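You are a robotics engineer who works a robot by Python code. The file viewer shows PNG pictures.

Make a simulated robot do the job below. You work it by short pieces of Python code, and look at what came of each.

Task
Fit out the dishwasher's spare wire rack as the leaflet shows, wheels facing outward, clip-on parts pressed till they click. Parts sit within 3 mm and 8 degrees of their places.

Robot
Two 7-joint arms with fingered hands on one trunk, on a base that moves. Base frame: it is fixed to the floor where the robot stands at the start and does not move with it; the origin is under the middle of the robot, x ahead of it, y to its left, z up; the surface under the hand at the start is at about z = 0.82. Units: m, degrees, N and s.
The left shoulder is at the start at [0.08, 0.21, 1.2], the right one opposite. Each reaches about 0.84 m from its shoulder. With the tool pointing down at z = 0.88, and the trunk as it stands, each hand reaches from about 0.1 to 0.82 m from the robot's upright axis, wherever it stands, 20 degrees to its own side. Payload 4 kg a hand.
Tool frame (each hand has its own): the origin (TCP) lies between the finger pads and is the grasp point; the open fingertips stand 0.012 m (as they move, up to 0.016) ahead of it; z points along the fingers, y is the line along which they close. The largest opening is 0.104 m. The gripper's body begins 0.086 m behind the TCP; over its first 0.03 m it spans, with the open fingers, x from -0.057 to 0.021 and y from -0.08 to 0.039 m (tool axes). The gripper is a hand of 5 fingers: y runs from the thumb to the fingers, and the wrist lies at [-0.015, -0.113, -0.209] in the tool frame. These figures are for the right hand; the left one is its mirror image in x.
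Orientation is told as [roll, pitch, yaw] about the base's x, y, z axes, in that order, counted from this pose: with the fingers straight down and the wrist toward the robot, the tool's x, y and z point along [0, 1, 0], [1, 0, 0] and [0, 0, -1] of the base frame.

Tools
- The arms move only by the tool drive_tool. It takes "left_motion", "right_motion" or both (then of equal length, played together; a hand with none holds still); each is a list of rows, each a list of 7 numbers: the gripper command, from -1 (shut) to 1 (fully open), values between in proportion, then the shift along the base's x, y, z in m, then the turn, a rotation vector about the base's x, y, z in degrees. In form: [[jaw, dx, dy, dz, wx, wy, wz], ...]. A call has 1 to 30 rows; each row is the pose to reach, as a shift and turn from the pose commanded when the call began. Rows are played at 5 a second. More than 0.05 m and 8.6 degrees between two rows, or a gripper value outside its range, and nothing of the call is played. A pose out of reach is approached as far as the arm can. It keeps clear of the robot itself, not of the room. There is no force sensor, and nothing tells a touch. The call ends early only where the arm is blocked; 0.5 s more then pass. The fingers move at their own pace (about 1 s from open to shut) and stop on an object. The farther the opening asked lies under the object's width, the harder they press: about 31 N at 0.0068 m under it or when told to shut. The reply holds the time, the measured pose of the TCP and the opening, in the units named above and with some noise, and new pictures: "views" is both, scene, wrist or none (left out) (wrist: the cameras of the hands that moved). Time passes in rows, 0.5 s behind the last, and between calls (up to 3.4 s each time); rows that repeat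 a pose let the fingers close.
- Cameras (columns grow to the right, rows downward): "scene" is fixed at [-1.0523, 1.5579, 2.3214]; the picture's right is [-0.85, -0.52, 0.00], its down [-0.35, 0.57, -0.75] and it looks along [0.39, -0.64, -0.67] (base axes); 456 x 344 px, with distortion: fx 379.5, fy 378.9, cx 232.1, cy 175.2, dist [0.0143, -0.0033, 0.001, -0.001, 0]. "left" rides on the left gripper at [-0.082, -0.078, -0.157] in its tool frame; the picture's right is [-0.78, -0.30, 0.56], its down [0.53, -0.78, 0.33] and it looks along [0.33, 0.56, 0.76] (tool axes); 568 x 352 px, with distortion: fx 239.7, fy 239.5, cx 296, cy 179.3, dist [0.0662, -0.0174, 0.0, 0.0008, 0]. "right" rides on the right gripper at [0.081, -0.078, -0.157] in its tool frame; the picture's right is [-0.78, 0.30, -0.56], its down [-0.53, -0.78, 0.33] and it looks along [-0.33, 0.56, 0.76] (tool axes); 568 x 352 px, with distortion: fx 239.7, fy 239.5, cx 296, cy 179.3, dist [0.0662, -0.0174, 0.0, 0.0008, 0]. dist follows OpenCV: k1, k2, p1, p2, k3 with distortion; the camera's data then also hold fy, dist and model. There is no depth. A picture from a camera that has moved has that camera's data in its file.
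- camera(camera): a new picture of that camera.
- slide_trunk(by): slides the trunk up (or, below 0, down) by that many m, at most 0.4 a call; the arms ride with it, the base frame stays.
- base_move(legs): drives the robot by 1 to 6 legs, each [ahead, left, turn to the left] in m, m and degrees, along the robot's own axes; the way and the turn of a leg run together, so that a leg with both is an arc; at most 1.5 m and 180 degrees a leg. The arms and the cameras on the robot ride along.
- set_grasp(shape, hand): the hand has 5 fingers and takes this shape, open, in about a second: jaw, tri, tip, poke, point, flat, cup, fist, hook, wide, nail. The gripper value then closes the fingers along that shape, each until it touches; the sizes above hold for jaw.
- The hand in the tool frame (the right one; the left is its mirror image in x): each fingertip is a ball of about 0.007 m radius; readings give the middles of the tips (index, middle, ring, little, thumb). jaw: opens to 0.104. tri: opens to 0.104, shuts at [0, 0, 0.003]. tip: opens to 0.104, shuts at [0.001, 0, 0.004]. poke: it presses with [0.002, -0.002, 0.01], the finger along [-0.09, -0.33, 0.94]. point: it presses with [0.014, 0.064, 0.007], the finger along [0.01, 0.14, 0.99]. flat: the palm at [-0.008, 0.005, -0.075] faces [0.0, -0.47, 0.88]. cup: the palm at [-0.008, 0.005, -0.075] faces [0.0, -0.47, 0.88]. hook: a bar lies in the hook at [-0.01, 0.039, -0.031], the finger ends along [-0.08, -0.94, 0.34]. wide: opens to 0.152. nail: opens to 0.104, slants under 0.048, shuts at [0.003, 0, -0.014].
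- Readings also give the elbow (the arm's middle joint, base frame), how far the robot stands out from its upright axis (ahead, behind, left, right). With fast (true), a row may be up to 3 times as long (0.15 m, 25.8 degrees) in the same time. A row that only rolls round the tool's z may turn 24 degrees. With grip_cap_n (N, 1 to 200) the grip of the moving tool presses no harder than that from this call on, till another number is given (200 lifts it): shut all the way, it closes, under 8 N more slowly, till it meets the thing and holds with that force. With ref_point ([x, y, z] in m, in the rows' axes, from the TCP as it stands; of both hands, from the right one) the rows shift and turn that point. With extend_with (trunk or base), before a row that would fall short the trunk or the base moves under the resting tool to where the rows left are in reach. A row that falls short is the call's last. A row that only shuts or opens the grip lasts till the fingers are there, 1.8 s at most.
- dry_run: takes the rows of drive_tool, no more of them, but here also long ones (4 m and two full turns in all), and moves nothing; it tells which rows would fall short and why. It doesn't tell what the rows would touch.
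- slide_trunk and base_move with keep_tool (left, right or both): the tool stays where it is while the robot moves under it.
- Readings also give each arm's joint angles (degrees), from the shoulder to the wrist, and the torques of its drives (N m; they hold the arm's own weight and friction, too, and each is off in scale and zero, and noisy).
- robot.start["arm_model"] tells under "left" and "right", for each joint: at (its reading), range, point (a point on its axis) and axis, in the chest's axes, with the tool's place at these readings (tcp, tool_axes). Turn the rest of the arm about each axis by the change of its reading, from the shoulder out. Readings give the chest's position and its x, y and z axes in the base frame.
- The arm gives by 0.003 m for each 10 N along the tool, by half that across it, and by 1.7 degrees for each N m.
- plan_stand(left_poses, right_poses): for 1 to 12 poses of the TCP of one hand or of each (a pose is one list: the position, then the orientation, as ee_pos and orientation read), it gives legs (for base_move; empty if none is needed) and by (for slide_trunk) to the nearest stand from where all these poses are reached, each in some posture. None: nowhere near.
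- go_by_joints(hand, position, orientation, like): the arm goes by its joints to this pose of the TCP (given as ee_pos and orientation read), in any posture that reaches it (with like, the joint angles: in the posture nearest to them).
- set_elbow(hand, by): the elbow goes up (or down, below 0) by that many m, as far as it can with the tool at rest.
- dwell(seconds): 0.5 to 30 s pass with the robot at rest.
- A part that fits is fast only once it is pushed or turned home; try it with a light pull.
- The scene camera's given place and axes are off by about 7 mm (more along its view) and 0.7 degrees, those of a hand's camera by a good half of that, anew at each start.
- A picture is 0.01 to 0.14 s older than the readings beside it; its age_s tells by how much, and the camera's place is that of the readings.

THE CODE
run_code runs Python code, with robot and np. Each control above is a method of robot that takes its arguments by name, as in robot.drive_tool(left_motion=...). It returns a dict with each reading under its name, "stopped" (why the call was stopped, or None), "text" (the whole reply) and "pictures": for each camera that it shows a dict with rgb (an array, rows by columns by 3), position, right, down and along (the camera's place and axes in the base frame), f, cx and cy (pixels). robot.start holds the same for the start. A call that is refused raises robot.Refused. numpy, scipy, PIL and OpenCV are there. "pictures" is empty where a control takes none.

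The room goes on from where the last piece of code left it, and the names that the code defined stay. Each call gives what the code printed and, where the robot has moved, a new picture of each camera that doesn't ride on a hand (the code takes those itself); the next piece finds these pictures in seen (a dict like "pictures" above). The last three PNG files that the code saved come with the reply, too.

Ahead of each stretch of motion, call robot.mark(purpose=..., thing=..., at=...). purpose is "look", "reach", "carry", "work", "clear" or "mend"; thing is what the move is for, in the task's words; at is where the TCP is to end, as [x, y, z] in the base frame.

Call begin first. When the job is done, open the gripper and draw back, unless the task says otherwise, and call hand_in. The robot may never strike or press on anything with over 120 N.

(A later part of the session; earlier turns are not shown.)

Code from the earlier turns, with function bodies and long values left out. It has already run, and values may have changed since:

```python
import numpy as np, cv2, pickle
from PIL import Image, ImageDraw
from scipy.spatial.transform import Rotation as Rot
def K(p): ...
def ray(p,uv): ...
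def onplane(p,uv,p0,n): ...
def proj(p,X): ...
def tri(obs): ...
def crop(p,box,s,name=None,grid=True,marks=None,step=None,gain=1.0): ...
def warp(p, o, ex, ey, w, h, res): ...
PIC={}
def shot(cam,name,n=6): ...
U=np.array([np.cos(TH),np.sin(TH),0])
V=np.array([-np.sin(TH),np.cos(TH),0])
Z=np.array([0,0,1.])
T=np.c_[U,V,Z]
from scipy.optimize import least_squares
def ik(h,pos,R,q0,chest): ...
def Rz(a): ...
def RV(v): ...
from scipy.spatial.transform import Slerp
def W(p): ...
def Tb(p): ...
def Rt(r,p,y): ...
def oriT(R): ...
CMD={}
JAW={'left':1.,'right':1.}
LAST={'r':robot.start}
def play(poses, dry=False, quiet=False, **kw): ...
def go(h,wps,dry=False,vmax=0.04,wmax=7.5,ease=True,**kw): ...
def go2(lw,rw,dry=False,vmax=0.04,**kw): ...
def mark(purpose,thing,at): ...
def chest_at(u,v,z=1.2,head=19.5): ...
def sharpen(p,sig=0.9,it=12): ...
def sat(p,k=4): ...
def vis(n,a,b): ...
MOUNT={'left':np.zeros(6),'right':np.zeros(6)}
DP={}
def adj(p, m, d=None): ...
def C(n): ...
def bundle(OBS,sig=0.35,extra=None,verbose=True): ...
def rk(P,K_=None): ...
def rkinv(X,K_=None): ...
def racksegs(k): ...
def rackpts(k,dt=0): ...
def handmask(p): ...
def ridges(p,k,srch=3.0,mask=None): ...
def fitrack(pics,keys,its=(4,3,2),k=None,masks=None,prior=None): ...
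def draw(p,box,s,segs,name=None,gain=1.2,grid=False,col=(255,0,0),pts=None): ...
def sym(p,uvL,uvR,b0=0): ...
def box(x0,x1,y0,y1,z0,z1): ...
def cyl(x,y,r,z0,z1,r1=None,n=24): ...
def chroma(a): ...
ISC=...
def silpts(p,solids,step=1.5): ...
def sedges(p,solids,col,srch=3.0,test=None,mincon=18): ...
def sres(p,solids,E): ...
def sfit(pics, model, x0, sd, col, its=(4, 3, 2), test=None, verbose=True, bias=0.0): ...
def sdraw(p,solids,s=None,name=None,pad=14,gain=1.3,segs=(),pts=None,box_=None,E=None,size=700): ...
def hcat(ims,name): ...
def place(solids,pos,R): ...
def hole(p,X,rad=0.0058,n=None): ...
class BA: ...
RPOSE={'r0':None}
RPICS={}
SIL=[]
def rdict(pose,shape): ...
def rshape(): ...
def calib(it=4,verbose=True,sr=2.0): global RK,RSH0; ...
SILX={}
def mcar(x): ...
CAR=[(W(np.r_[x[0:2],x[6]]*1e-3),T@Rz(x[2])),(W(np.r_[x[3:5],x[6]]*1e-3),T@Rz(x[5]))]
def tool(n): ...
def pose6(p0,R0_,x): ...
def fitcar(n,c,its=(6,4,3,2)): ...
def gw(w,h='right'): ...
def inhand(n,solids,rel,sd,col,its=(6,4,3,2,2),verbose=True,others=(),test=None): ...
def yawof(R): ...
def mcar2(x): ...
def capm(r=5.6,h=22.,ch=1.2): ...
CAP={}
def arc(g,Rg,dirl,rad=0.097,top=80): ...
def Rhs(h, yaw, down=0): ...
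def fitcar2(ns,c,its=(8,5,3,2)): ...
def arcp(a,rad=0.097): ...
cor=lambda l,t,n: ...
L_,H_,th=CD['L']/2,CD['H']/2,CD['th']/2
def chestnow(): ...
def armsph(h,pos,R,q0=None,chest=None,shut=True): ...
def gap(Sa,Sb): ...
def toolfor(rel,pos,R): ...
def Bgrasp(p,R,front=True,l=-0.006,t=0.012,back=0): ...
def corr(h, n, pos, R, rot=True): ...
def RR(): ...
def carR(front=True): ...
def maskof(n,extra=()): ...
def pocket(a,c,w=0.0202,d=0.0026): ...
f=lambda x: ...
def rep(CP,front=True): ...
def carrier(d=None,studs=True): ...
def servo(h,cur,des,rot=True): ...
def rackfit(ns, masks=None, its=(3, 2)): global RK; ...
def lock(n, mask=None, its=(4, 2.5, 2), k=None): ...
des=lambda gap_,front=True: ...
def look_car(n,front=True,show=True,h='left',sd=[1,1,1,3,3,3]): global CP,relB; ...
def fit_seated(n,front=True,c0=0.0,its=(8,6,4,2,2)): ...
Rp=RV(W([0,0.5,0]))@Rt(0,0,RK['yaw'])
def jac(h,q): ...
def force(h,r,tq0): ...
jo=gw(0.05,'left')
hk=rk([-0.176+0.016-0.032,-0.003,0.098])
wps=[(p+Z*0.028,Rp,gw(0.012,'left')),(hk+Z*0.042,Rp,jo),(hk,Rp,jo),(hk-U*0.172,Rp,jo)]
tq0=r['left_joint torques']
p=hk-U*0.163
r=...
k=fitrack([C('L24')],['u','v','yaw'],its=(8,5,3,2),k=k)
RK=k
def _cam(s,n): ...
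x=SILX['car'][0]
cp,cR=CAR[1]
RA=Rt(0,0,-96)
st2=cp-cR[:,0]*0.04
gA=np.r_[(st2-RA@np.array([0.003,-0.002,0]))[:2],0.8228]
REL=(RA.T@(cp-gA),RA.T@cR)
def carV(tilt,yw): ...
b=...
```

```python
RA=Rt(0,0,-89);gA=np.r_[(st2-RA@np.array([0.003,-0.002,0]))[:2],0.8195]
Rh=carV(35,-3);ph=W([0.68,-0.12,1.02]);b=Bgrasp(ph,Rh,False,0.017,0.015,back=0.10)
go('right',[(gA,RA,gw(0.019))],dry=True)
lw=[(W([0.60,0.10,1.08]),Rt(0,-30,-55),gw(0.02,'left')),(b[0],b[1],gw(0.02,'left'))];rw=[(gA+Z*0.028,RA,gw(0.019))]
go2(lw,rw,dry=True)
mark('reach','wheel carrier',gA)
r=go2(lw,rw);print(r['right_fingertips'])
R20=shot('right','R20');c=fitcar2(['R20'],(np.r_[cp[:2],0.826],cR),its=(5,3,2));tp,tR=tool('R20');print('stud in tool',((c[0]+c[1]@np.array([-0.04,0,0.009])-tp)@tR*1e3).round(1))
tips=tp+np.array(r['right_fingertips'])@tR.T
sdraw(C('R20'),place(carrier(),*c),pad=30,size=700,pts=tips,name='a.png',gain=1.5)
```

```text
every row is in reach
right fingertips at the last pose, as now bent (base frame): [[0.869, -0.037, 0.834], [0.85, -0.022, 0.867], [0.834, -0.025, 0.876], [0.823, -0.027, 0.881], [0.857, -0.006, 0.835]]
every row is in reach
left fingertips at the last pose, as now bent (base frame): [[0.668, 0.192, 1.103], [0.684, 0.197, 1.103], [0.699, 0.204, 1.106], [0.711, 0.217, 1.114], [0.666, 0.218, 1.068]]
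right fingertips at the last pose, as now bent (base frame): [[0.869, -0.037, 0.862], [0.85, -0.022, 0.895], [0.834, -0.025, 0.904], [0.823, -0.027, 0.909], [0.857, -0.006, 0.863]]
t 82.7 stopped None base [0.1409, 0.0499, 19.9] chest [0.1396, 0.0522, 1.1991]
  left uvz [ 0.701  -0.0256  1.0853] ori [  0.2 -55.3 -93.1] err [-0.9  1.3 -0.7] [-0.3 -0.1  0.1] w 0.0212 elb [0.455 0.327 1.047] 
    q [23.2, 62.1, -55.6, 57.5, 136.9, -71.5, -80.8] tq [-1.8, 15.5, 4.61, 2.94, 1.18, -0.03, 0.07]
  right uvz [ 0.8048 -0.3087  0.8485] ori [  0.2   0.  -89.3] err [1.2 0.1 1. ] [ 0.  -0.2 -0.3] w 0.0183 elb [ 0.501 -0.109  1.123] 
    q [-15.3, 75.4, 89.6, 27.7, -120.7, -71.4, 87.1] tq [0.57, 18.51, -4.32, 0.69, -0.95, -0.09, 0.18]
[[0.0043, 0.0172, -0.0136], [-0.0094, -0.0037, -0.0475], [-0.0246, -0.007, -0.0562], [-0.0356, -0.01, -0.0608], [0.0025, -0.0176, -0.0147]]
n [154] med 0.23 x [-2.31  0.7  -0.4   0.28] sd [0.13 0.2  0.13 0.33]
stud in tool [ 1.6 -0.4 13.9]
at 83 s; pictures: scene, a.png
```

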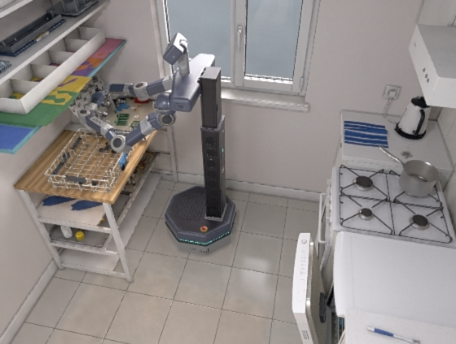

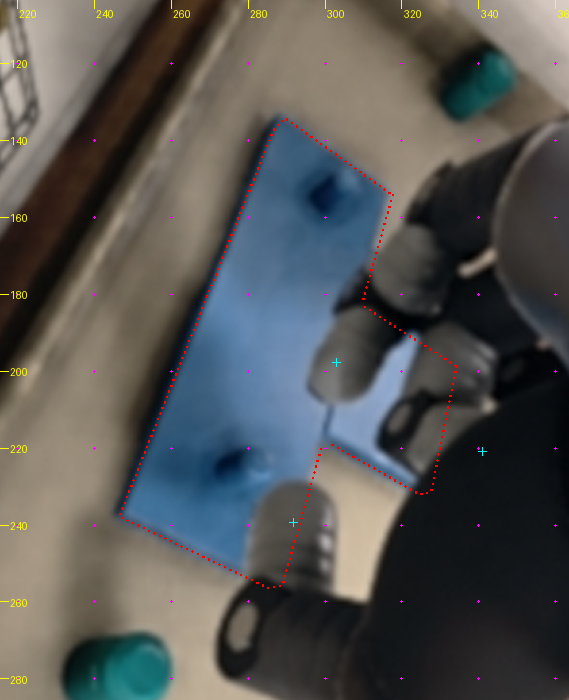

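```python
p=C('R20')
for nm,uv,xx in [('thumb IP disc',(277.5,266),0.0115),('index DIP disc',(304,180),0.011),('index PIP',(330,152),0.012),('middle DIP disc',(319,212),-0.002)]:
    X=onplane(p,uv,tp+tR[:,0]*xx,tR[:,0]);print(nm,((X-tp)@tR*1e3).round(1))
x=sfit([C('R20'),C('R19')],lambda x:place(capm(6,22),W(x[:3]*1e-3),np.eye(3)),CAP['t2'][:3],[5,5,1],'teal');CAP['t2'][:3]=x
g=tp+tR@np.array([-0.0015,0,0]);g[2]=0.8228
print('cap top in tool at grasp',((W(x*1e-3)+Z*0.022-g)@tR*1e3).round(1))
```

```text
thumb IP disc [ 11.5 -41.1 -25.2]
index DIP disc [ 11.   28.7 -17.9]
index PIP [ 12.   43.3 -44.5]
middle DIP disc [ -2.    3.  -31.3]
n [54, 42] med 0.49 x [ 815.28 -258.48  826.  ] sd [0.29 0.17 0.83]
cap top in tool at grasp [ 14.5 -47.8 -25.2]
at 83 s; pictures: none, as the robot has not moved
```

```python
RA=Rt(0,0,-73);cp,cR=c;stud=cp+cR@np.array([-0.04,0,0.009]);off=CMD['right'][0]-tp
gA=stud-RA@np.array([0.0033,-0.001,0])+off;gA[2]=0.8195
r=go('right',[(gA+Z*0.017,RA,gw(0.018)),(gA,RA,gw(0.018))],vmax=0.010,wmax=8)
R21=shot('right','R21');c=fitcar2(['R21'],c,its=(4,3,2));tp,tR=tool('R21');print('stud in tool',((c[0]+c[1]@np.array([-0.04,0,0.009])-tp)@tR*1e3).round(1))
sdraw(C('R21'),place(carrier(),*c),pad=40,size=700,name='a.png',gain=1.7)
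```

```text
t 84.2 stopped None base [0.1409, 0.0499, 19.9] chest [0.1402, 0.0525, 1.1977]
  right uvz [ 0.8022 -0.3104  0.8238] ori [  0.3   0.1 -72.8] err [-0.2 -0.1  4.3] [ 0.2 -0.3  0.2] w 0.0189 elb [ 0.486 -0.087  1.11 ] 
    q [-20.9, 72.8, 94.2, 40.3, -116.9, -54.7, 67.9] tq [0.77, 15.27, -4.74, 0.79, -0.55, -0.13, 0.17]
n [117] med 0.32 x [ 1.33 -0.77  0.18  0.39] sd [0.12 0.27 0.13 0.48]
stud in tool [  3.6  -1.6 -12.4]
at 84 s; pictures: scene, a.png
```

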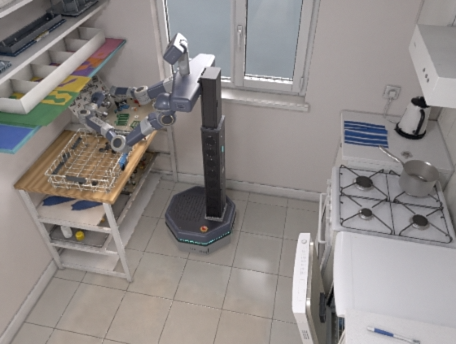

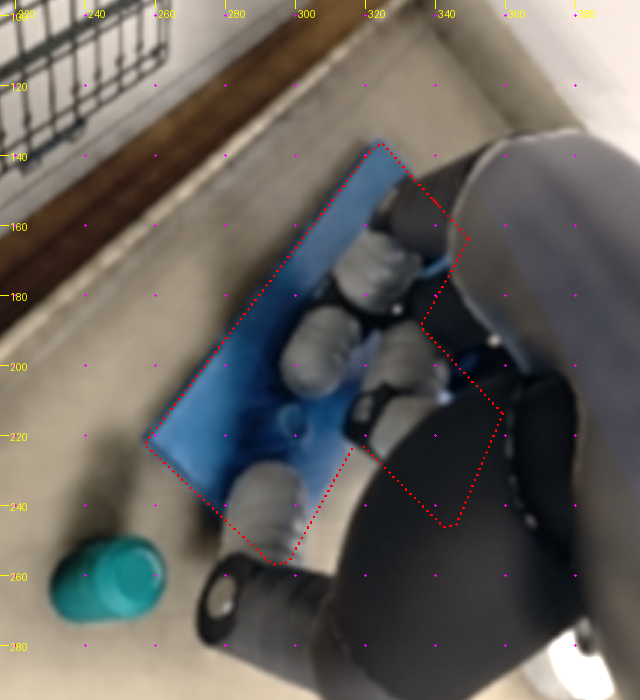

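```python
r=play({'right':[(gA+Z*0.0005,RA,-1)]*3},grip_cap_n=14);print(r['right_fingertips'])
REL=(tR.T@(c[0]-tp),tR.T@c[1])
mark('carry','wheel carrier',ph)
r=play({'right':[(gA+Z*d,RA,-1) for d in (0.007,0.015,0.026,0.04,0.055)]});print(r['right_fingertips'])
R22=shot('right','R22');L25=shot('left','L25')
REL=inhand('R22',carrier(None,False),REL,[2,2,2,6,8,5],'blue',its=(10,7,4,2,2),others=['L25']);print((REL[0]*1e3).round(1),Rot.from_matrix(c[1].T@LAST['pose'][1]).as_rotvec(degrees=True).round(1))
hcat([sdraw(C('R22'),place(carrier(),*LAST['pose']),pad=40,size=700,gain=1.7),sdraw(C('L25'),place(carrier(),*LAST['pose']),pad=40,size=700,gain=1.4)],'a.png')
```

```text
t 85.3 stopped None base [0.1409, 0.0499, 19.9] chest [0.1401, 0.0523, 1.1976]
  right uvz [ 0.8033 -0.3108  0.8227] ori [  0.3   0.  -72.9] err [ 0.9 -0.5  2.7] [ 0.1 -0.3  0.1] w 0.0054 elb [ 0.486 -0.087  1.11 ] 
    q [-20.9, 72.8, 94.2, 40.4, -116.9, -54.7, 67.9] tq [0.43, 15.16, -4.03, 0.32, -0.28, -0.13, 0.14]
[[0.0026, 0.0038, -0.014], [-0.0094, -0.0037, -0.0475], [-0.0246, -0.007, -0.0562], [-0.0356, -0.01, -0.0608], [0.002, -0.0162, -0.0144]]
t 86.8 stopped None base [0.1409, 0.0499, 19.9] chest [0.1412, 0.0529, 1.1969]
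  right uvz [ 0.8012 -0.3083  0.8759] ori [  0.3   0.2 -72.9] err [-1.2  1.9  1.4] [ 0.3 -0.2  0.1] w 0.0028 elb [ 0.489 -0.07   1.144] 
    q [-23.8, 79.3, 95.0, 47.2, -117.6, -57.2, 61.6] tq [0.51, 17.56, -6.85, 0.51, -0.81, 0.1, 0.21]
[[0.004, 0.0053, -0.0142], [-0.0082, -0.0016, -0.0596], [-0.0248, -0.0048, -0.0656], [-0.0361, -0.0059, -0.0693], [0.0035, -0.0113, -0.0147]]
n [122, 47] med 0.16 x [-2.53  4.35 -4.54  3.87  4.53  3.29] sd [0.21 0.1  0.27 0.35 0.16 0.12]
[-0.7 35.8  1.2] [3.8 4.8 3.1]
at 87 s; pictures: scene, a.png
```

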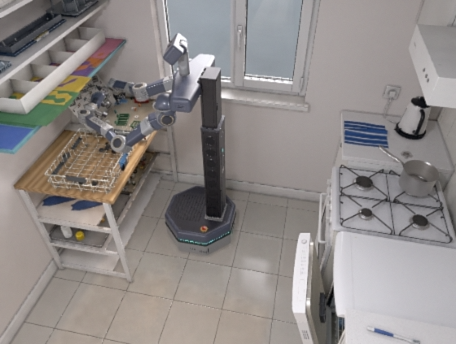

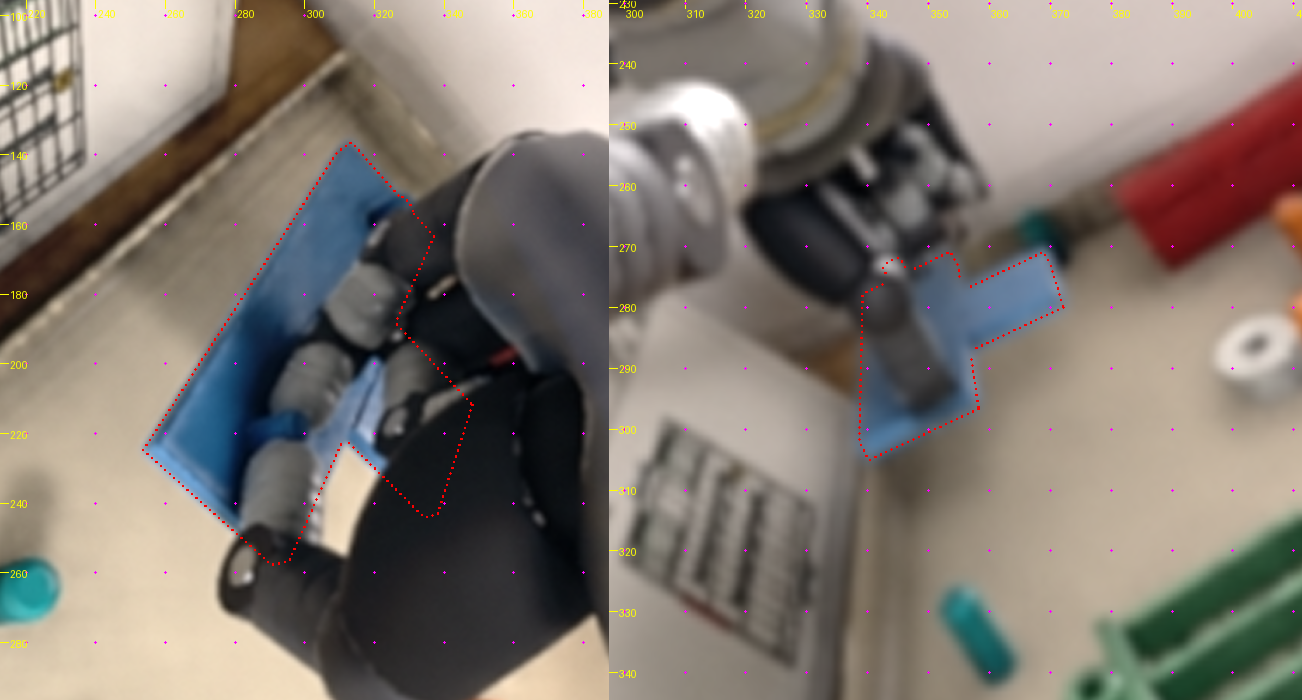

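```python
a=toolfor(REL,ph,Rh);b=Bgrasp(ph,Rh,False,0.017,0.015,back=0.04)
pa,Ra=CMD['right'];mid=(W([0.72,-0.24,0.97]),Slerp([0,1],Rot.from_matrix([Ra,a[1]]))(0.55).as_matrix(),-1)
rw=[mid,(a[0],a[1],-1)];lw=[(b[0],b[1],gw(0.02,'left'))]
go2(lw,rw,dry=True,vmax=0.03)
r=go2(lw,rw,vmax=0.03);print(r['right_fingertips'])
R23=shot('right','R23');L26=shot('left','L26')
REL=inhand('R23',carrier(None,False),REL,[2,2,2,4,4,5],'blue',its=(8,5,3,2,2),others=['L26']);p_,R_=LAST['pose']
hcat([sdraw(C('R23'),place(carrier(),p_,R_),pad=50,size=700,gain=1.4),sdraw(C('L26'),place(carrier(),p_,R_),pad=60,size=700,gain=1.2)],'a.png')
```

```text
every row is in reach
left fingertips at the last pose, as now bent (base frame): [[0.681, 0.148, 1.065], [0.697, 0.152, 1.065], [0.712, 0.16, 1.068], [0.725, 0.172, 1.077], [0.681, 0.169, 1.037]]
right fingertips at the last pose, as now bent (base frame): [[0.652, 0.098, 1.031], [0.654, 0.063, 1.062], [0.658, 0.046, 1.058], [0.662, 0.033, 1.056], [0.637, 0.09, 1.029]]
t 92.3 stopped None base [0.1409, 0.0499, 19.9] chest [0.1411, 0.0509, 1.1982]
  left uvz [ 0.6976 -0.0764  1.053 ] ori [  0.1 -55.4 -93.1] err [-1.7 -0.5  1.5] [-0.4 -0.  -0. ] w 0.0212 elb [0.46  0.304 1.036] 
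    q [17.1, 59.4, -56.6, 55.2, 136.3, -66.8, -85.0] tq [-1.87, 15.42, 4.08, 3.49, 1.14, -0.05, 0.07]
  right uvz [ 0.6441 -0.1223  1.016 ] ori [30.9 -8.9  3. ] err [-0.3 -0.4  0.1] [ 0.3 -0.   0. ] w 0.0 elb [ 0.337 -0.227  0.92 ] 
    q [9.6, 26.2, -0.8, 115.8, 33.1, -94.8, 14.4] tq [0.44, 10.31, -0.29, 2.23, 0.37, 0.59, 0.18]
[[0.0064, 0.0025, -0.0144], [-0.0082, -0.0016, -0.0596], [-0.0254, -0.0044, -0.0649], [-0.0369, -0.0054, -0.0697], [0.0024, -0.0097, -0.0157]]
n [0, 0] med None x [0. 0. 0. 0. 0. 0.] sd [2. 2. 2. 4. 4. 5.]
at 92 s; pictures: scene, a.png
```

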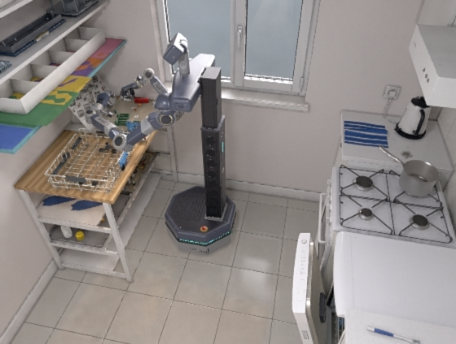

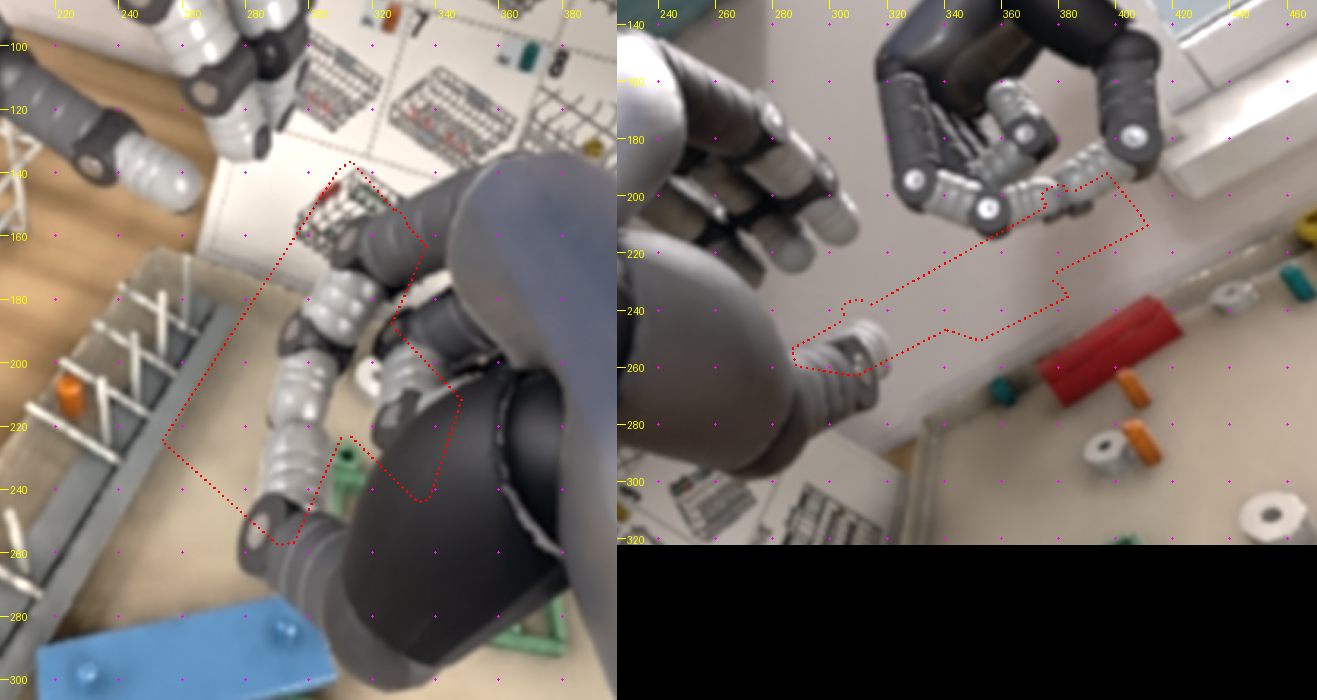

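```python
crop(R23,(0,0,568,352),2.4,'a.png',gain=1.1);crop(L26,(200,100,568,352),3.6,'b.png',gain=1.2)
S1=shot('scene','S1',10);crop(S1,(80,80,190,160),10,'c.png')
```

```text
at 92 s; pictures: a.png, b.png, c.png
```

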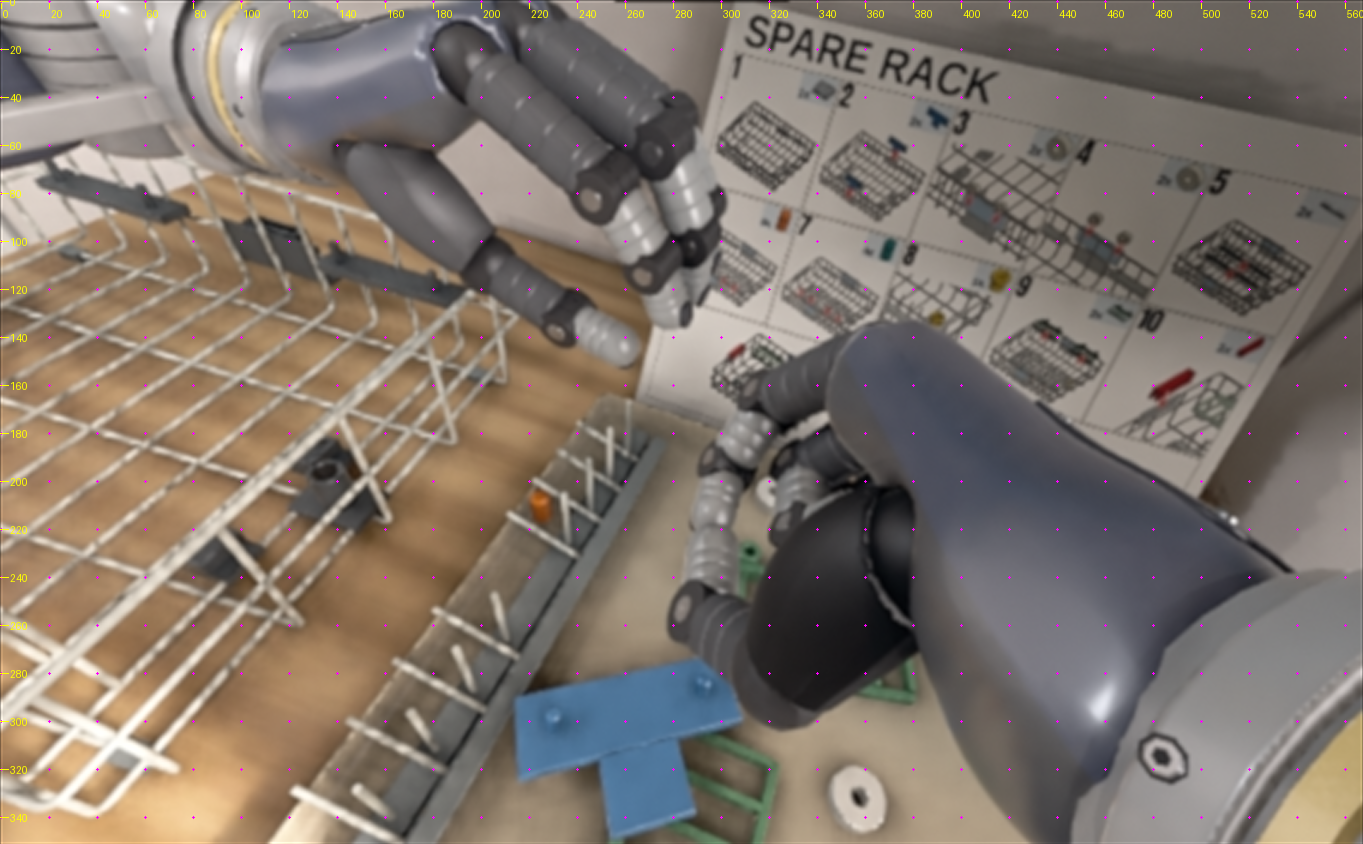

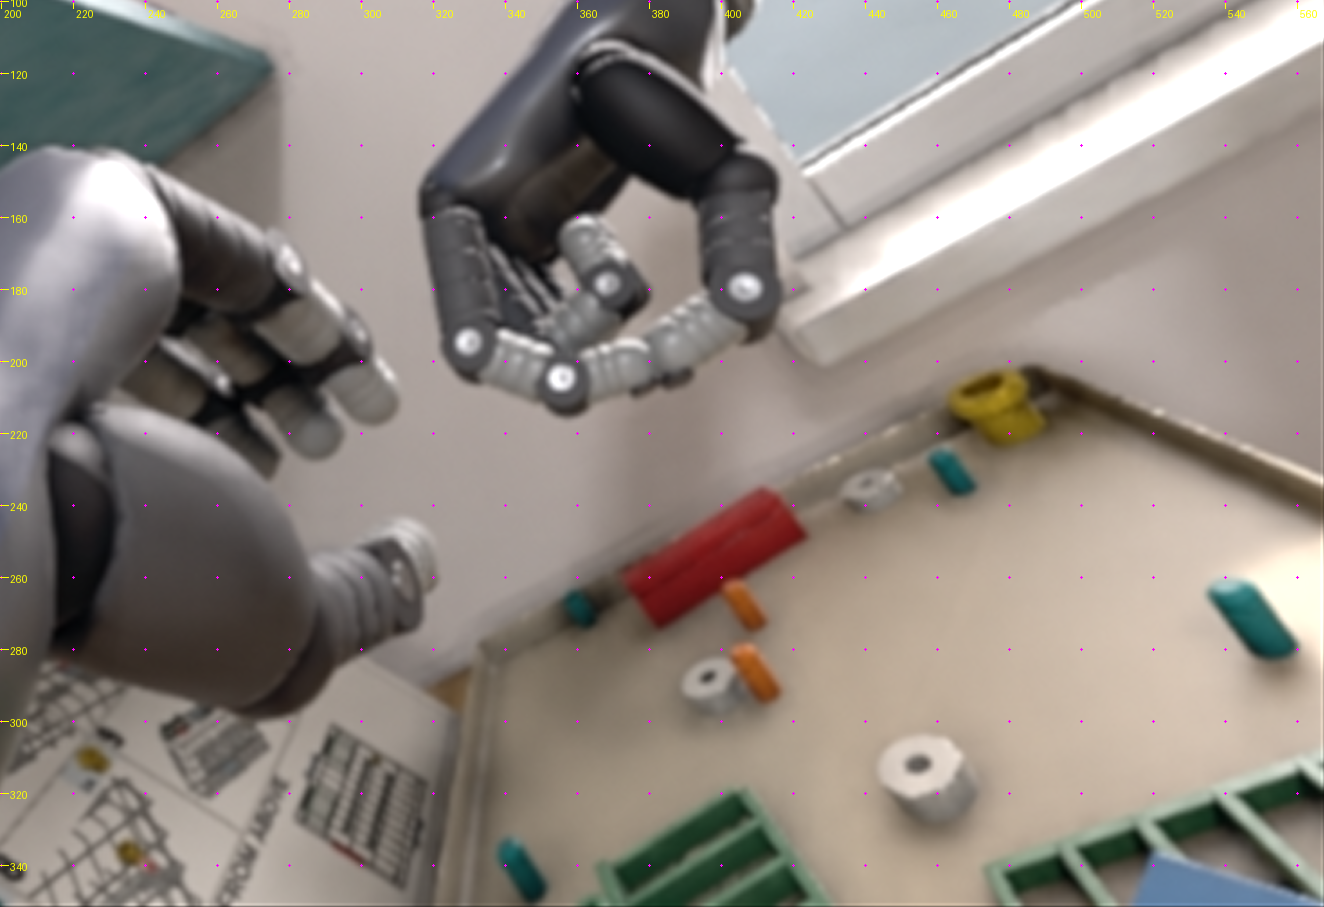

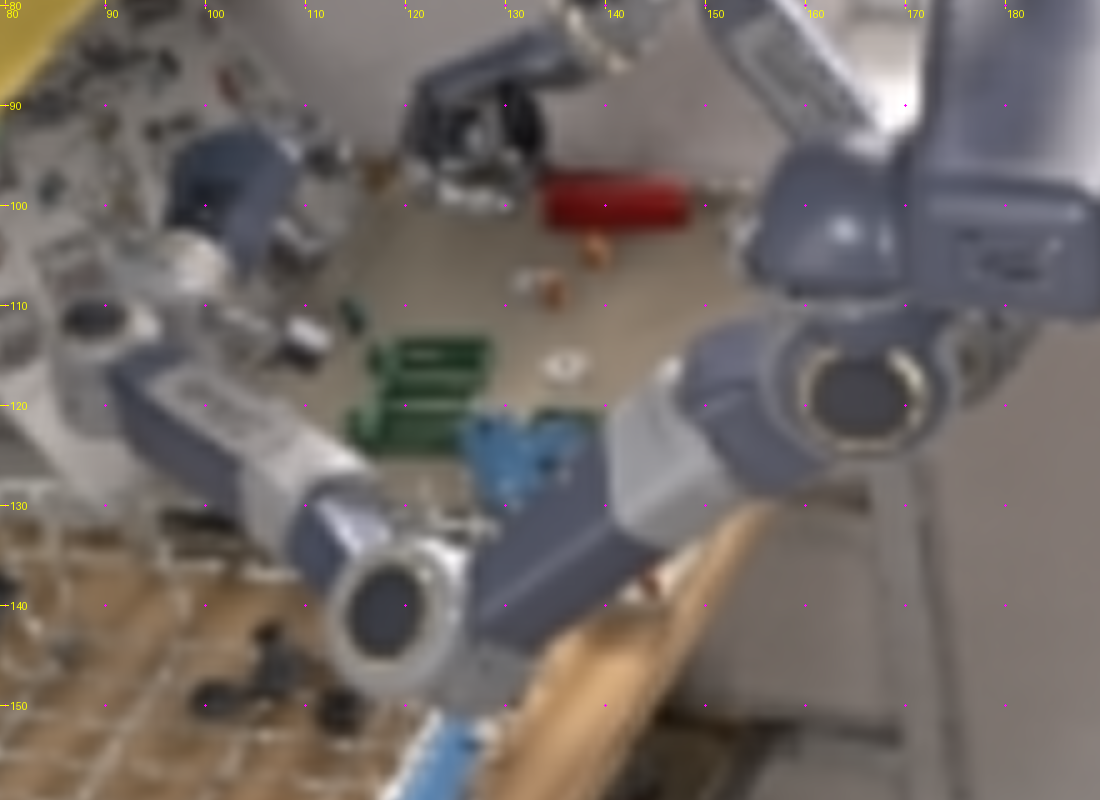

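```python
pts=[('R23',cor(-L_,H_,th),(214,290.3)),('R23',cor(-L_,-H_,th),(216.5,324)),('R23',cor(L_,-H_,th),(308.7,300.5)),('R23',cor(-19.2,-H_-35.1,2),(255.3,349.5)),('R23',cor(19.2,-H_-35.1,2),(289.3,338.3)),('R23',cor(L_,H_,th),(293,274)),('L26',cor(L_,H_,th),(520,336.5))]
p_=W([0.63,-0.13,0.843]);R_=T@Rz(-95)
def f(x):
    p,R=pose6(p_,R_,x);return np.concatenate([proj(C(n),p+R@X)-uv for n,X,uv in pts])
s=least_squares(f,np.zeros(6));print(s.x.round(1),s.fun.round(1));p_,R_=pose6(p_,R_,s.x)
def fit6(ns,solids,pose,sd,col,its=(4,3,2,2),test=None,verbose=True):
    def m(x):
        LAST['pose']=pose6(*pose,x);return place(solids,*LAST['pose'])
    x=sfit([C(k) for k in ns],m,np.zeros(6),sd,col,its=its,test=test,verbose=verbose);m(x);return LAST['pose']
p_,R_=fit6(['R23','L26'],carrier(None,False),(p_,R_),[3,3,3,4,4,4],'blue');print(Tb(p_).round(4),(T.T@R_).round(3))
def tv(n,z,ur,vr,res,name=None,gain=1.2,pts=None):
    a=warp(C(n),W([ur[1],vr[1],z]),-V,-U,vr[1]-vr[0],ur[1]-ur[0],res);im=Image.fromarray(np.clip(a*gain,0,255).astype(np.uint8));d=ImageDraw.Draw(im)
    for v in np.arange(np.ceil(vr[0]/0.02),np.floor(vr[1]/0.02)+1)*0.02:
        X=(vr[1]-v)/res;d.text((X+2,2),'%.0f'%(v*1e3),fill=(255,255,0))
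        for u in np.arange(np.ceil(ur[0]/0.02),np.floor(ur[1]/0.02)+1)*0.02: Y=(ur[1]-u)/res;d.ellipse([X-1,Y-1,X+1,Y+1],fill=(255,0,255))
    for u in np.arange(np.ceil(ur[0]/0.02),np.floor(ur[1]/0.02)+1)*0.02: d.text((2,(ur[1]-u)/res-5),'%.0f'%(u*1e3),fill=(255,255,0))
    if pts is not None:
        for q in np.array(pts).reshape(-1,3)@T: X=(vr[1]-q[1])/res;Y=(ur[1]-q[0])/res;d.ellipse([X-2,Y-2,X+2,Y+2],outline=(255,0,0))
    if name: im.save(name)
    return im
hcat([tv('R23',0.843,(0.50,0.84),(-0.26,0.03),0.00042),tv('R1',0.843,(0.50,0.84),(-0.26,0.03),0.00042,pts=np.concatenate(place(carrier(None,False),p_,R_)))],'a.png')
crop(sharpen(R23,0.8,6),(110,160,340,352),5.5,'b.png',gain=1.2)
```

```text
[-18.1 -26.9  62.1 -50.   21.4  45.5] [-18.6   0.4  -8.9  -7.5  -3.7  17.8  10.2  -2.9  10.3   6.   -7.5  24.1
 -32.8  19.5]
n [44, 1] med 0.31 x [-6.47  7.05  4.65  4.98 -6.62  7.51] sd [0.73 1.05 0.67 0.47 0.88 1.17]
[ 0.6091 -0.1003  0.9079] [[ 0.551  0.455  0.7  ]
 [-0.605  0.795 -0.041]
 [-0.575 -0.401  0.713]]
at 92 s; pictures: a.png, b.png
```

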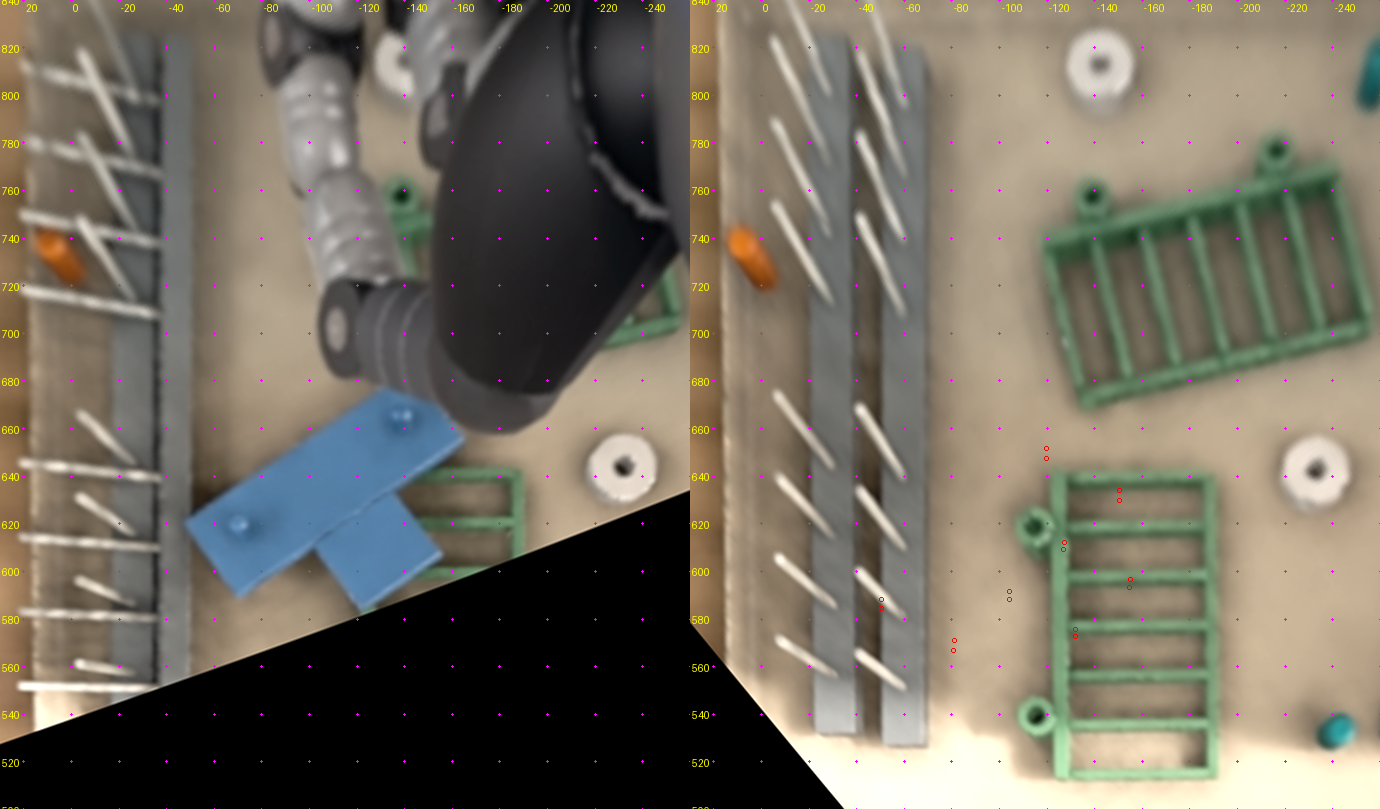

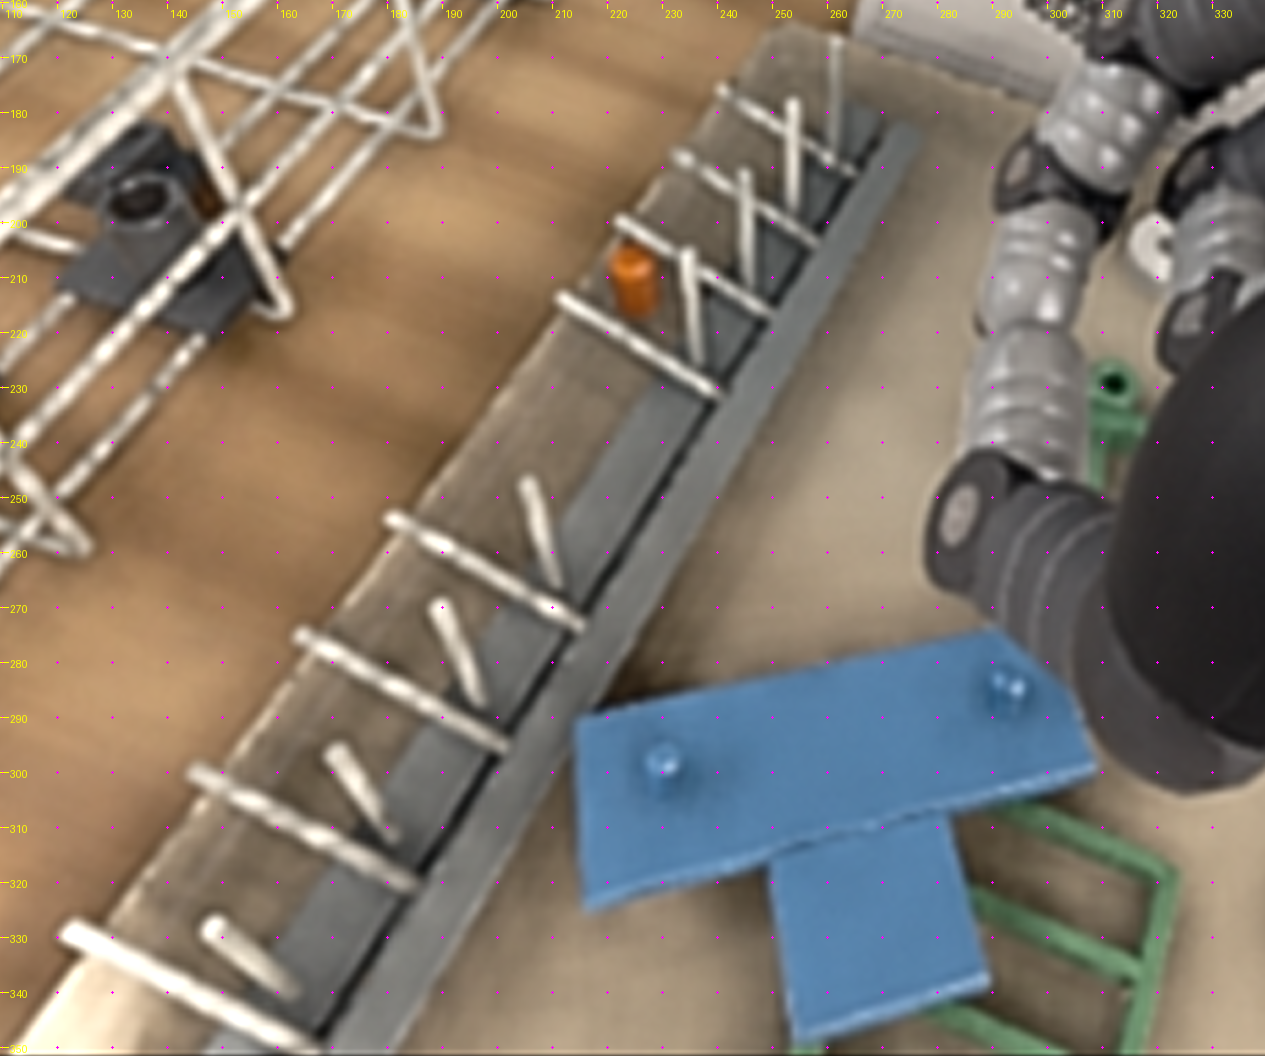

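```python
p_=W([0.633,-0.106,0.843]);R_=T@Rz(-60)
def f(x):
    p,R=pose6(p_,R_,x);return np.concatenate([proj(C(n),p+R@X)-uv for n,X,uv in pts[:5]]+[x[3:5]/20])
s=least_squares(f,np.zeros(6));print(s.x.round(1),s.fun.round(1));p_,R_=pose6(p_,R_,s.x)
print(proj(C('L26'),place(carrier(None,False),p_,R_)[0]).round(1), proj(C('L26'),place(carrier(None,False),p_,R_)[1]).round(1))
p_,R_=fit6(['R23','L26'],carrier(None,False),(p_,R_),[3,3,3,4,4,4],'blue',its=(6,4,3,2));print(Tb(p_).round(4),(T.T@R_).round(3));print((place(carrier(None,False),p_,R_)[0]@T*1e3).round())
hcat([sdraw(C('R23'),place(carrier(),p_,R_),pad=20,size=700),sdraw(C('L26'),place(carrier(),p_,R_),box_=(470,300,568,352),s=7)],'a.png')
```

```text
[ 2.6  1.7  1.2 -9.2  6.8  6.5] [ 0.2  0.3 -0.3 -0.3 -0.1 -0.4  0.4 -0.1 -0.2  0.6 -0.5  0.3]
[[638.3 427.9]
 [631.5 421.1]
 [617.8 492.5]
 [611.5 486.1]
 [473.7 359.1]
 [469.  354.4]
 [456.8 395.3]
 [451.9 390.3]] [[578.8 355.8]
 [574.1 351.4]
 [564.8 398.2]
 [559.9 393.4]
 [526.2 340.8]
 [522.2 336.9]
 [512.  375.6]
 [507.8 371.4]]
n [186, 28] med 0.28 x [-0.02  0.61  1.52 -0.18 -0.41  0.31] sd [0.15 0.13 0.28 0.38 0.64 0.28]
[ 0.6365 -0.107   0.8456] [[ 0.588  0.785  0.196]
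 [-0.8    0.6   -0.003]
 [-0.12  -0.155  0.981]]
[[ 587.  -73.  853.]
 [ 588.  -73.  858.]
 [ 617.  -50.  847.]
 [ 619.  -50.  852.]
 [ 655. -164.  839.]
 [ 656. -164.  845.]
 [ 685. -141.  833.]
 [ 686. -141.  839.]]
at 92 s; pictures: a.png
```

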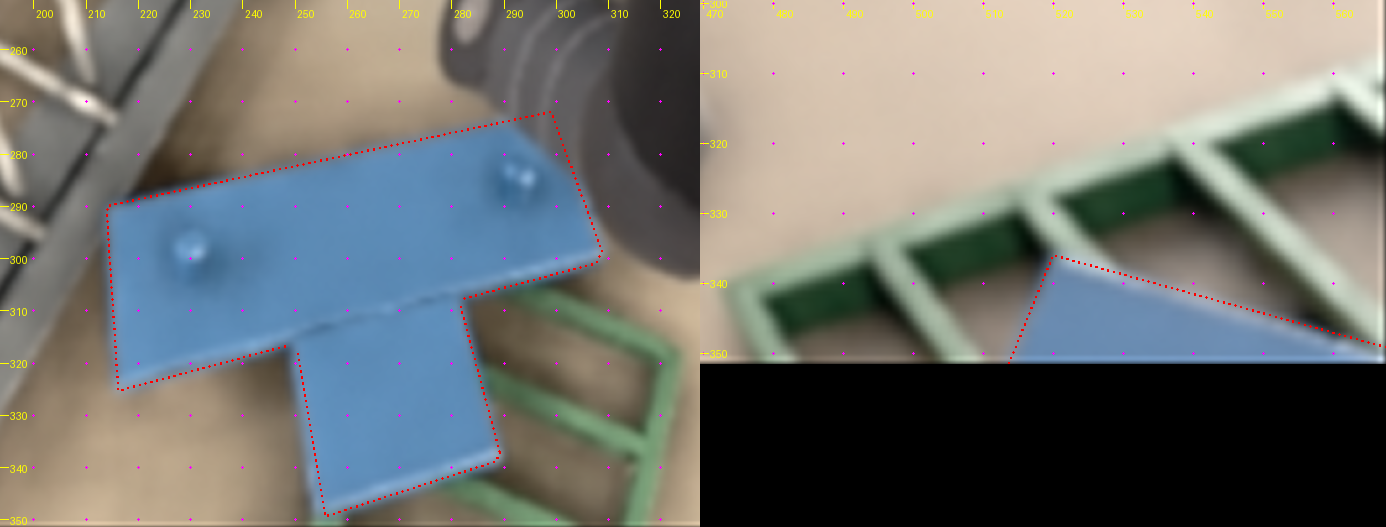

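```python
CAR[1]=(p_,R_)
def Agr(p,R,l=-0.029,up=0.0):
    z=-R[:,2];y=R[:,1];Rg=np.c_[np.cross(y,z),y,z];return p+R@np.array([l,0,0.0035+up]),Rg
a=Agr(p_,R_,up=0.045);print(oriT(a[1]),Tb(a[0]))
mark('mend','wheel carrier',Agr(p_,R_)[0])
pb,Rb=CMD['left']
rw=[(a[0],a[1],0.0)];lw=[(pb-Rb[:,2]*0.06,Rb,JAW['left'])]
go2(lw,rw,dry=True);r=go2(lw,rw,vmax=0.035)
r=robot.set_grasp(shape='tri',hand='right');JAW['right']=1.;print(r['right_fingertips'],r['right_grip_width'])
R24=shot('right','R24');L27=shot('left','L27')
p_,R_=fit6(['R24','R23','L26'],carrier(None,False),(p_,R_),[3,3,3,4,4,4],'blue',its=(5,3,2));print(Tb(p_).round(4),(T.T@R_).round(3))
sdraw(C('R24'),place(carrier(),p_,R_),box_=(100,60,420,352),s=3.6,name='a.png',gain=1.2)
```

```text
[ 7.   8.9 37.4] [ 0.62900031 -0.08396219  0.89662303]
every row is in reach
left fingertips at the last pose, as now bent (base frame): [[0.667, 0.195, 1.099], [0.683, 0.199, 1.099], [0.698, 0.207, 1.102], [0.711, 0.22, 1.111], [0.667, 0.216, 1.071]]
right fingertips at the last pose, as now bent (base frame): [[0.62, 0.137, 0.912], [0.637, 0.129, 0.954], [0.652, 0.117, 0.959], [0.662, 0.111, 0.962], [0.616, 0.126, 0.915]]
t 94.3 stopped None base [0.1409, 0.0499, 19.9] chest [0.1411, 0.0512, 1.198]
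  left uvz [ 0.7002 -0.0258  1.0857] ori [  0.  -55.4 -92.9] err [-1.7  1.  -0.3] [-0.4  0.   0.1] w 0.0212 elb [0.457 0.331 1.049] 
    q [23.5, 62.4, -56.4, 57.7, 137.6, -71.0, -80.8] tq [-2.31, 15.44, 4.34, 2.86, 1.28, -0.06, -0.01]
  right uvz [ 0.6296 -0.0843  0.8978] ori [ 7.3  8.9 37.6] err [ 0.6 -0.3  1.2] [0.3 0.2 0.1] w 0.0517 elb [ 0.361 -0.225  0.93 ] 
    q [5.9, 30.6, -16.1, 96.0, 26.5, -100.4, -14.0] tq [0.94, 11.02, 0.75, 3.81, 0.31, 0.4, 0.21]
[[0.0065, 0.0574, 0.0033], [-0.0093, 0.0517, 0.0039], [-0.0257, -0.0063, -0.0557], [-0.0362, -0.0081, -0.0614], [0.0008, -0.0589, 0.0025]] 0.0955
n [138, 183, 28] med 0.22 x [ 0.18 -0.1   0.15 -0.03 -3.59 -1.86] sd [0.12 0.11 0.23 0.3  0.41 0.17]
[ 0.6366 -0.1072  0.8457] [[ 0.573  0.803  0.16 ]
 [-0.817  0.574  0.048]
 [-0.054 -0.158  0.986]]
at 95 s; pictures: scene, a.png
```

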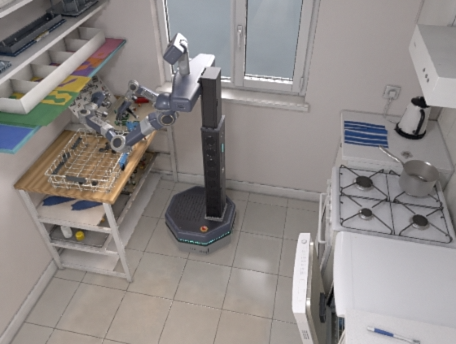

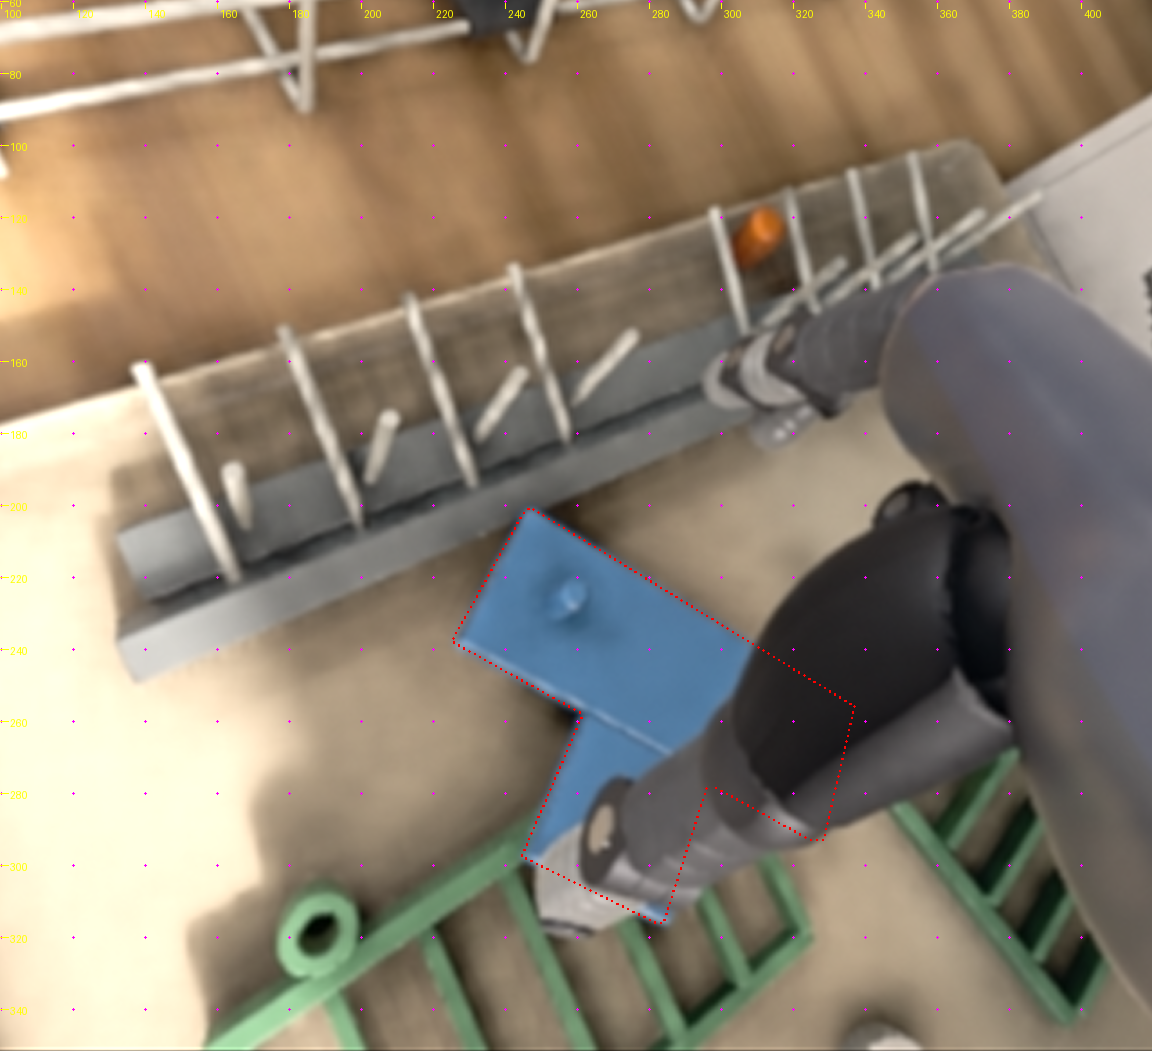

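```python
for nm,a_,b_ in [('B1 tip',(138,162),(121.5,329)),('B2 tip',(178.5,151),(144.5,300)),('B4 tip',(242.3,134),(180.5,254)),('B2 base',(199.5,205),(184.5,320.5)),('B3 base',(231,194),(201.3,295.5)),('B4 base',(257.3,182),(215.5,273.5)),('A1 tip',(164.3,189.5),(148.5,328.5)),('A4 tip',(275,153),(205.5,247))]:
    X,e=tri([(C('R24'),a_),(C('R23'),b_)]);print(nm,(Tb(X)*1e3).round(1),e)
# long edges of bar B as lines parallel to u: intersect the two view planes
def uline(o1,o2):
    A=[];b=[]
    for n,uv in (o1,o2):
        d=Tb(ray(C(n),uv));o=Tb(C(n)['position']);nn=np.array([d[2],-d[1]]);A.append(nn);b.append(nn@o[1:])
    return (np.linalg.solve(A,b)*1e3).round(1)
print('upper edge',uline(('R24',(230,195.5)),('R23',(203,295))),'lower edge',uline(('R24',(230,207)),('R23',(211,297))))
for l in (-0.029,):
    g,Rg=Agr(p_,R_,l)
    for nm,x,y in [('index',0.0065,0.0305),('middle',-0.009,0.0305),('thumb',0,-0.0305)]: print(nm,(Tb(g+Rg@np.array([x,y,0.0035]))*1e3).round(1))
```

```text
B1 tip [551.1   9.7 866.8] [[-1.1, -0.1], [0.8, -0.6]]
B2 tip [579.8   8.5 869. ] [[-0.7, 0.3], [0.4, -0.6]]
B4 tip [636.3   7.4 870.3] [[-0.1, 0.1], [-0.0, -0.1]]
B2 base [580.3 -35.5 845.2] [[-0.2, 0.1], [0.1, -0.1]]
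B3 base [609.2 -37.2 845.9] [[-0.2, 0.1], [0.0, -0.2]]
B4 base [641.9 -34.7 835.4] [[-0.3, 0.3], [0.0, -0.4]]
A1 tip [558.5 -22.6 888.5] [[-0.9, 0.2], [0.5, -0.6]]
A4 tip [645.9 -25.5 895.1] [[0.3, -0.5], [0.1, 0.4]]
upper edge [-37.6 841.9] lower edge [-47.8 841.3]
index [640.7 -60.7 842.8]
middle [649.6 -73.4 842. ]
thumb [ 595.5 -101.   852.1]
at 95 s; pictures: none, as the robot has not moved
```

```python
g,Rg=Agr(p_,R_,-0.030,up=0.001);b=corr('right','R24',g,Rg)
r=go('right',[(b[0]-b[1][:,2]*0.03,b[1],gw(0.05)),(b[0]-b[1][:,2]*0.012,b[1],gw(0.048)),(b[0],b[1],gw(0.048))],vmax=0.008);print(r['right_fingertips'])
R25=shot('right','R25');c=fit6(['R25'],carrier(None,False),(p_,R_),[2,2,1.5,1.5,1.5,2],'blue',its=(4,3,2));tp,tR=tool('R25');tips=tp+np.array(r['right_fingertips'])@tR.T
print('tips in carrier',((tips[[0,1,4]]-c[0])@c[1]*1e3).round(1), ((tips[[0,1,4]]-p_)@R_*1e3).round(1))
sdraw(C('R25'),place(carrier(),*c),box_=(220,140,380,300),s=4.6,name='a.png',gain=1.3,pts=tips)
```

```text
t 96.9 stopped None base [0.1409, 0.0499, 19.9] chest [0.141, 0.0513, 1.198]
  right uvz [ 0.6183 -0.0825  0.8524] ori [ 3.1  9.5 35.7] err [-1.4 -0.1  1.7] [ 0.2  0.4 -0. ] w 0.0478 elb [ 0.324 -0.223  0.915] 
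    q [5.6, 22.9, -19.0, 97.3, 19.5, -93.2, -14.8] tq [0.97, 9.65, -0.06, 3.71, 0.07, 0.41, 0.12]
[[0.0076, 0.0305, 0.0038], [-0.0096, 0.0311, 0.004], [-0.0257, -0.0063, -0.0557], [-0.0362, -0.0081, -0.0614], [-0.0007, -0.0302, 0.0029]]
n [171] med 0.28 x [ 0.22  0.72  1.03 -1.46 -0.22 -0.42] sd [0.19 0.1  0.25 0.35 0.5  0.23]
tips in carrier [[-39.7  29.1   1.3]
 [-22.5  29.8   1.1]
 [-31.  -31.5   1. ]] [[-39.3  30.1   1.5]
 [-22.1  30.7   1.3]
 [-31.  -30.6   2.7]]
at 97 s; pictures: scene, a.png
```

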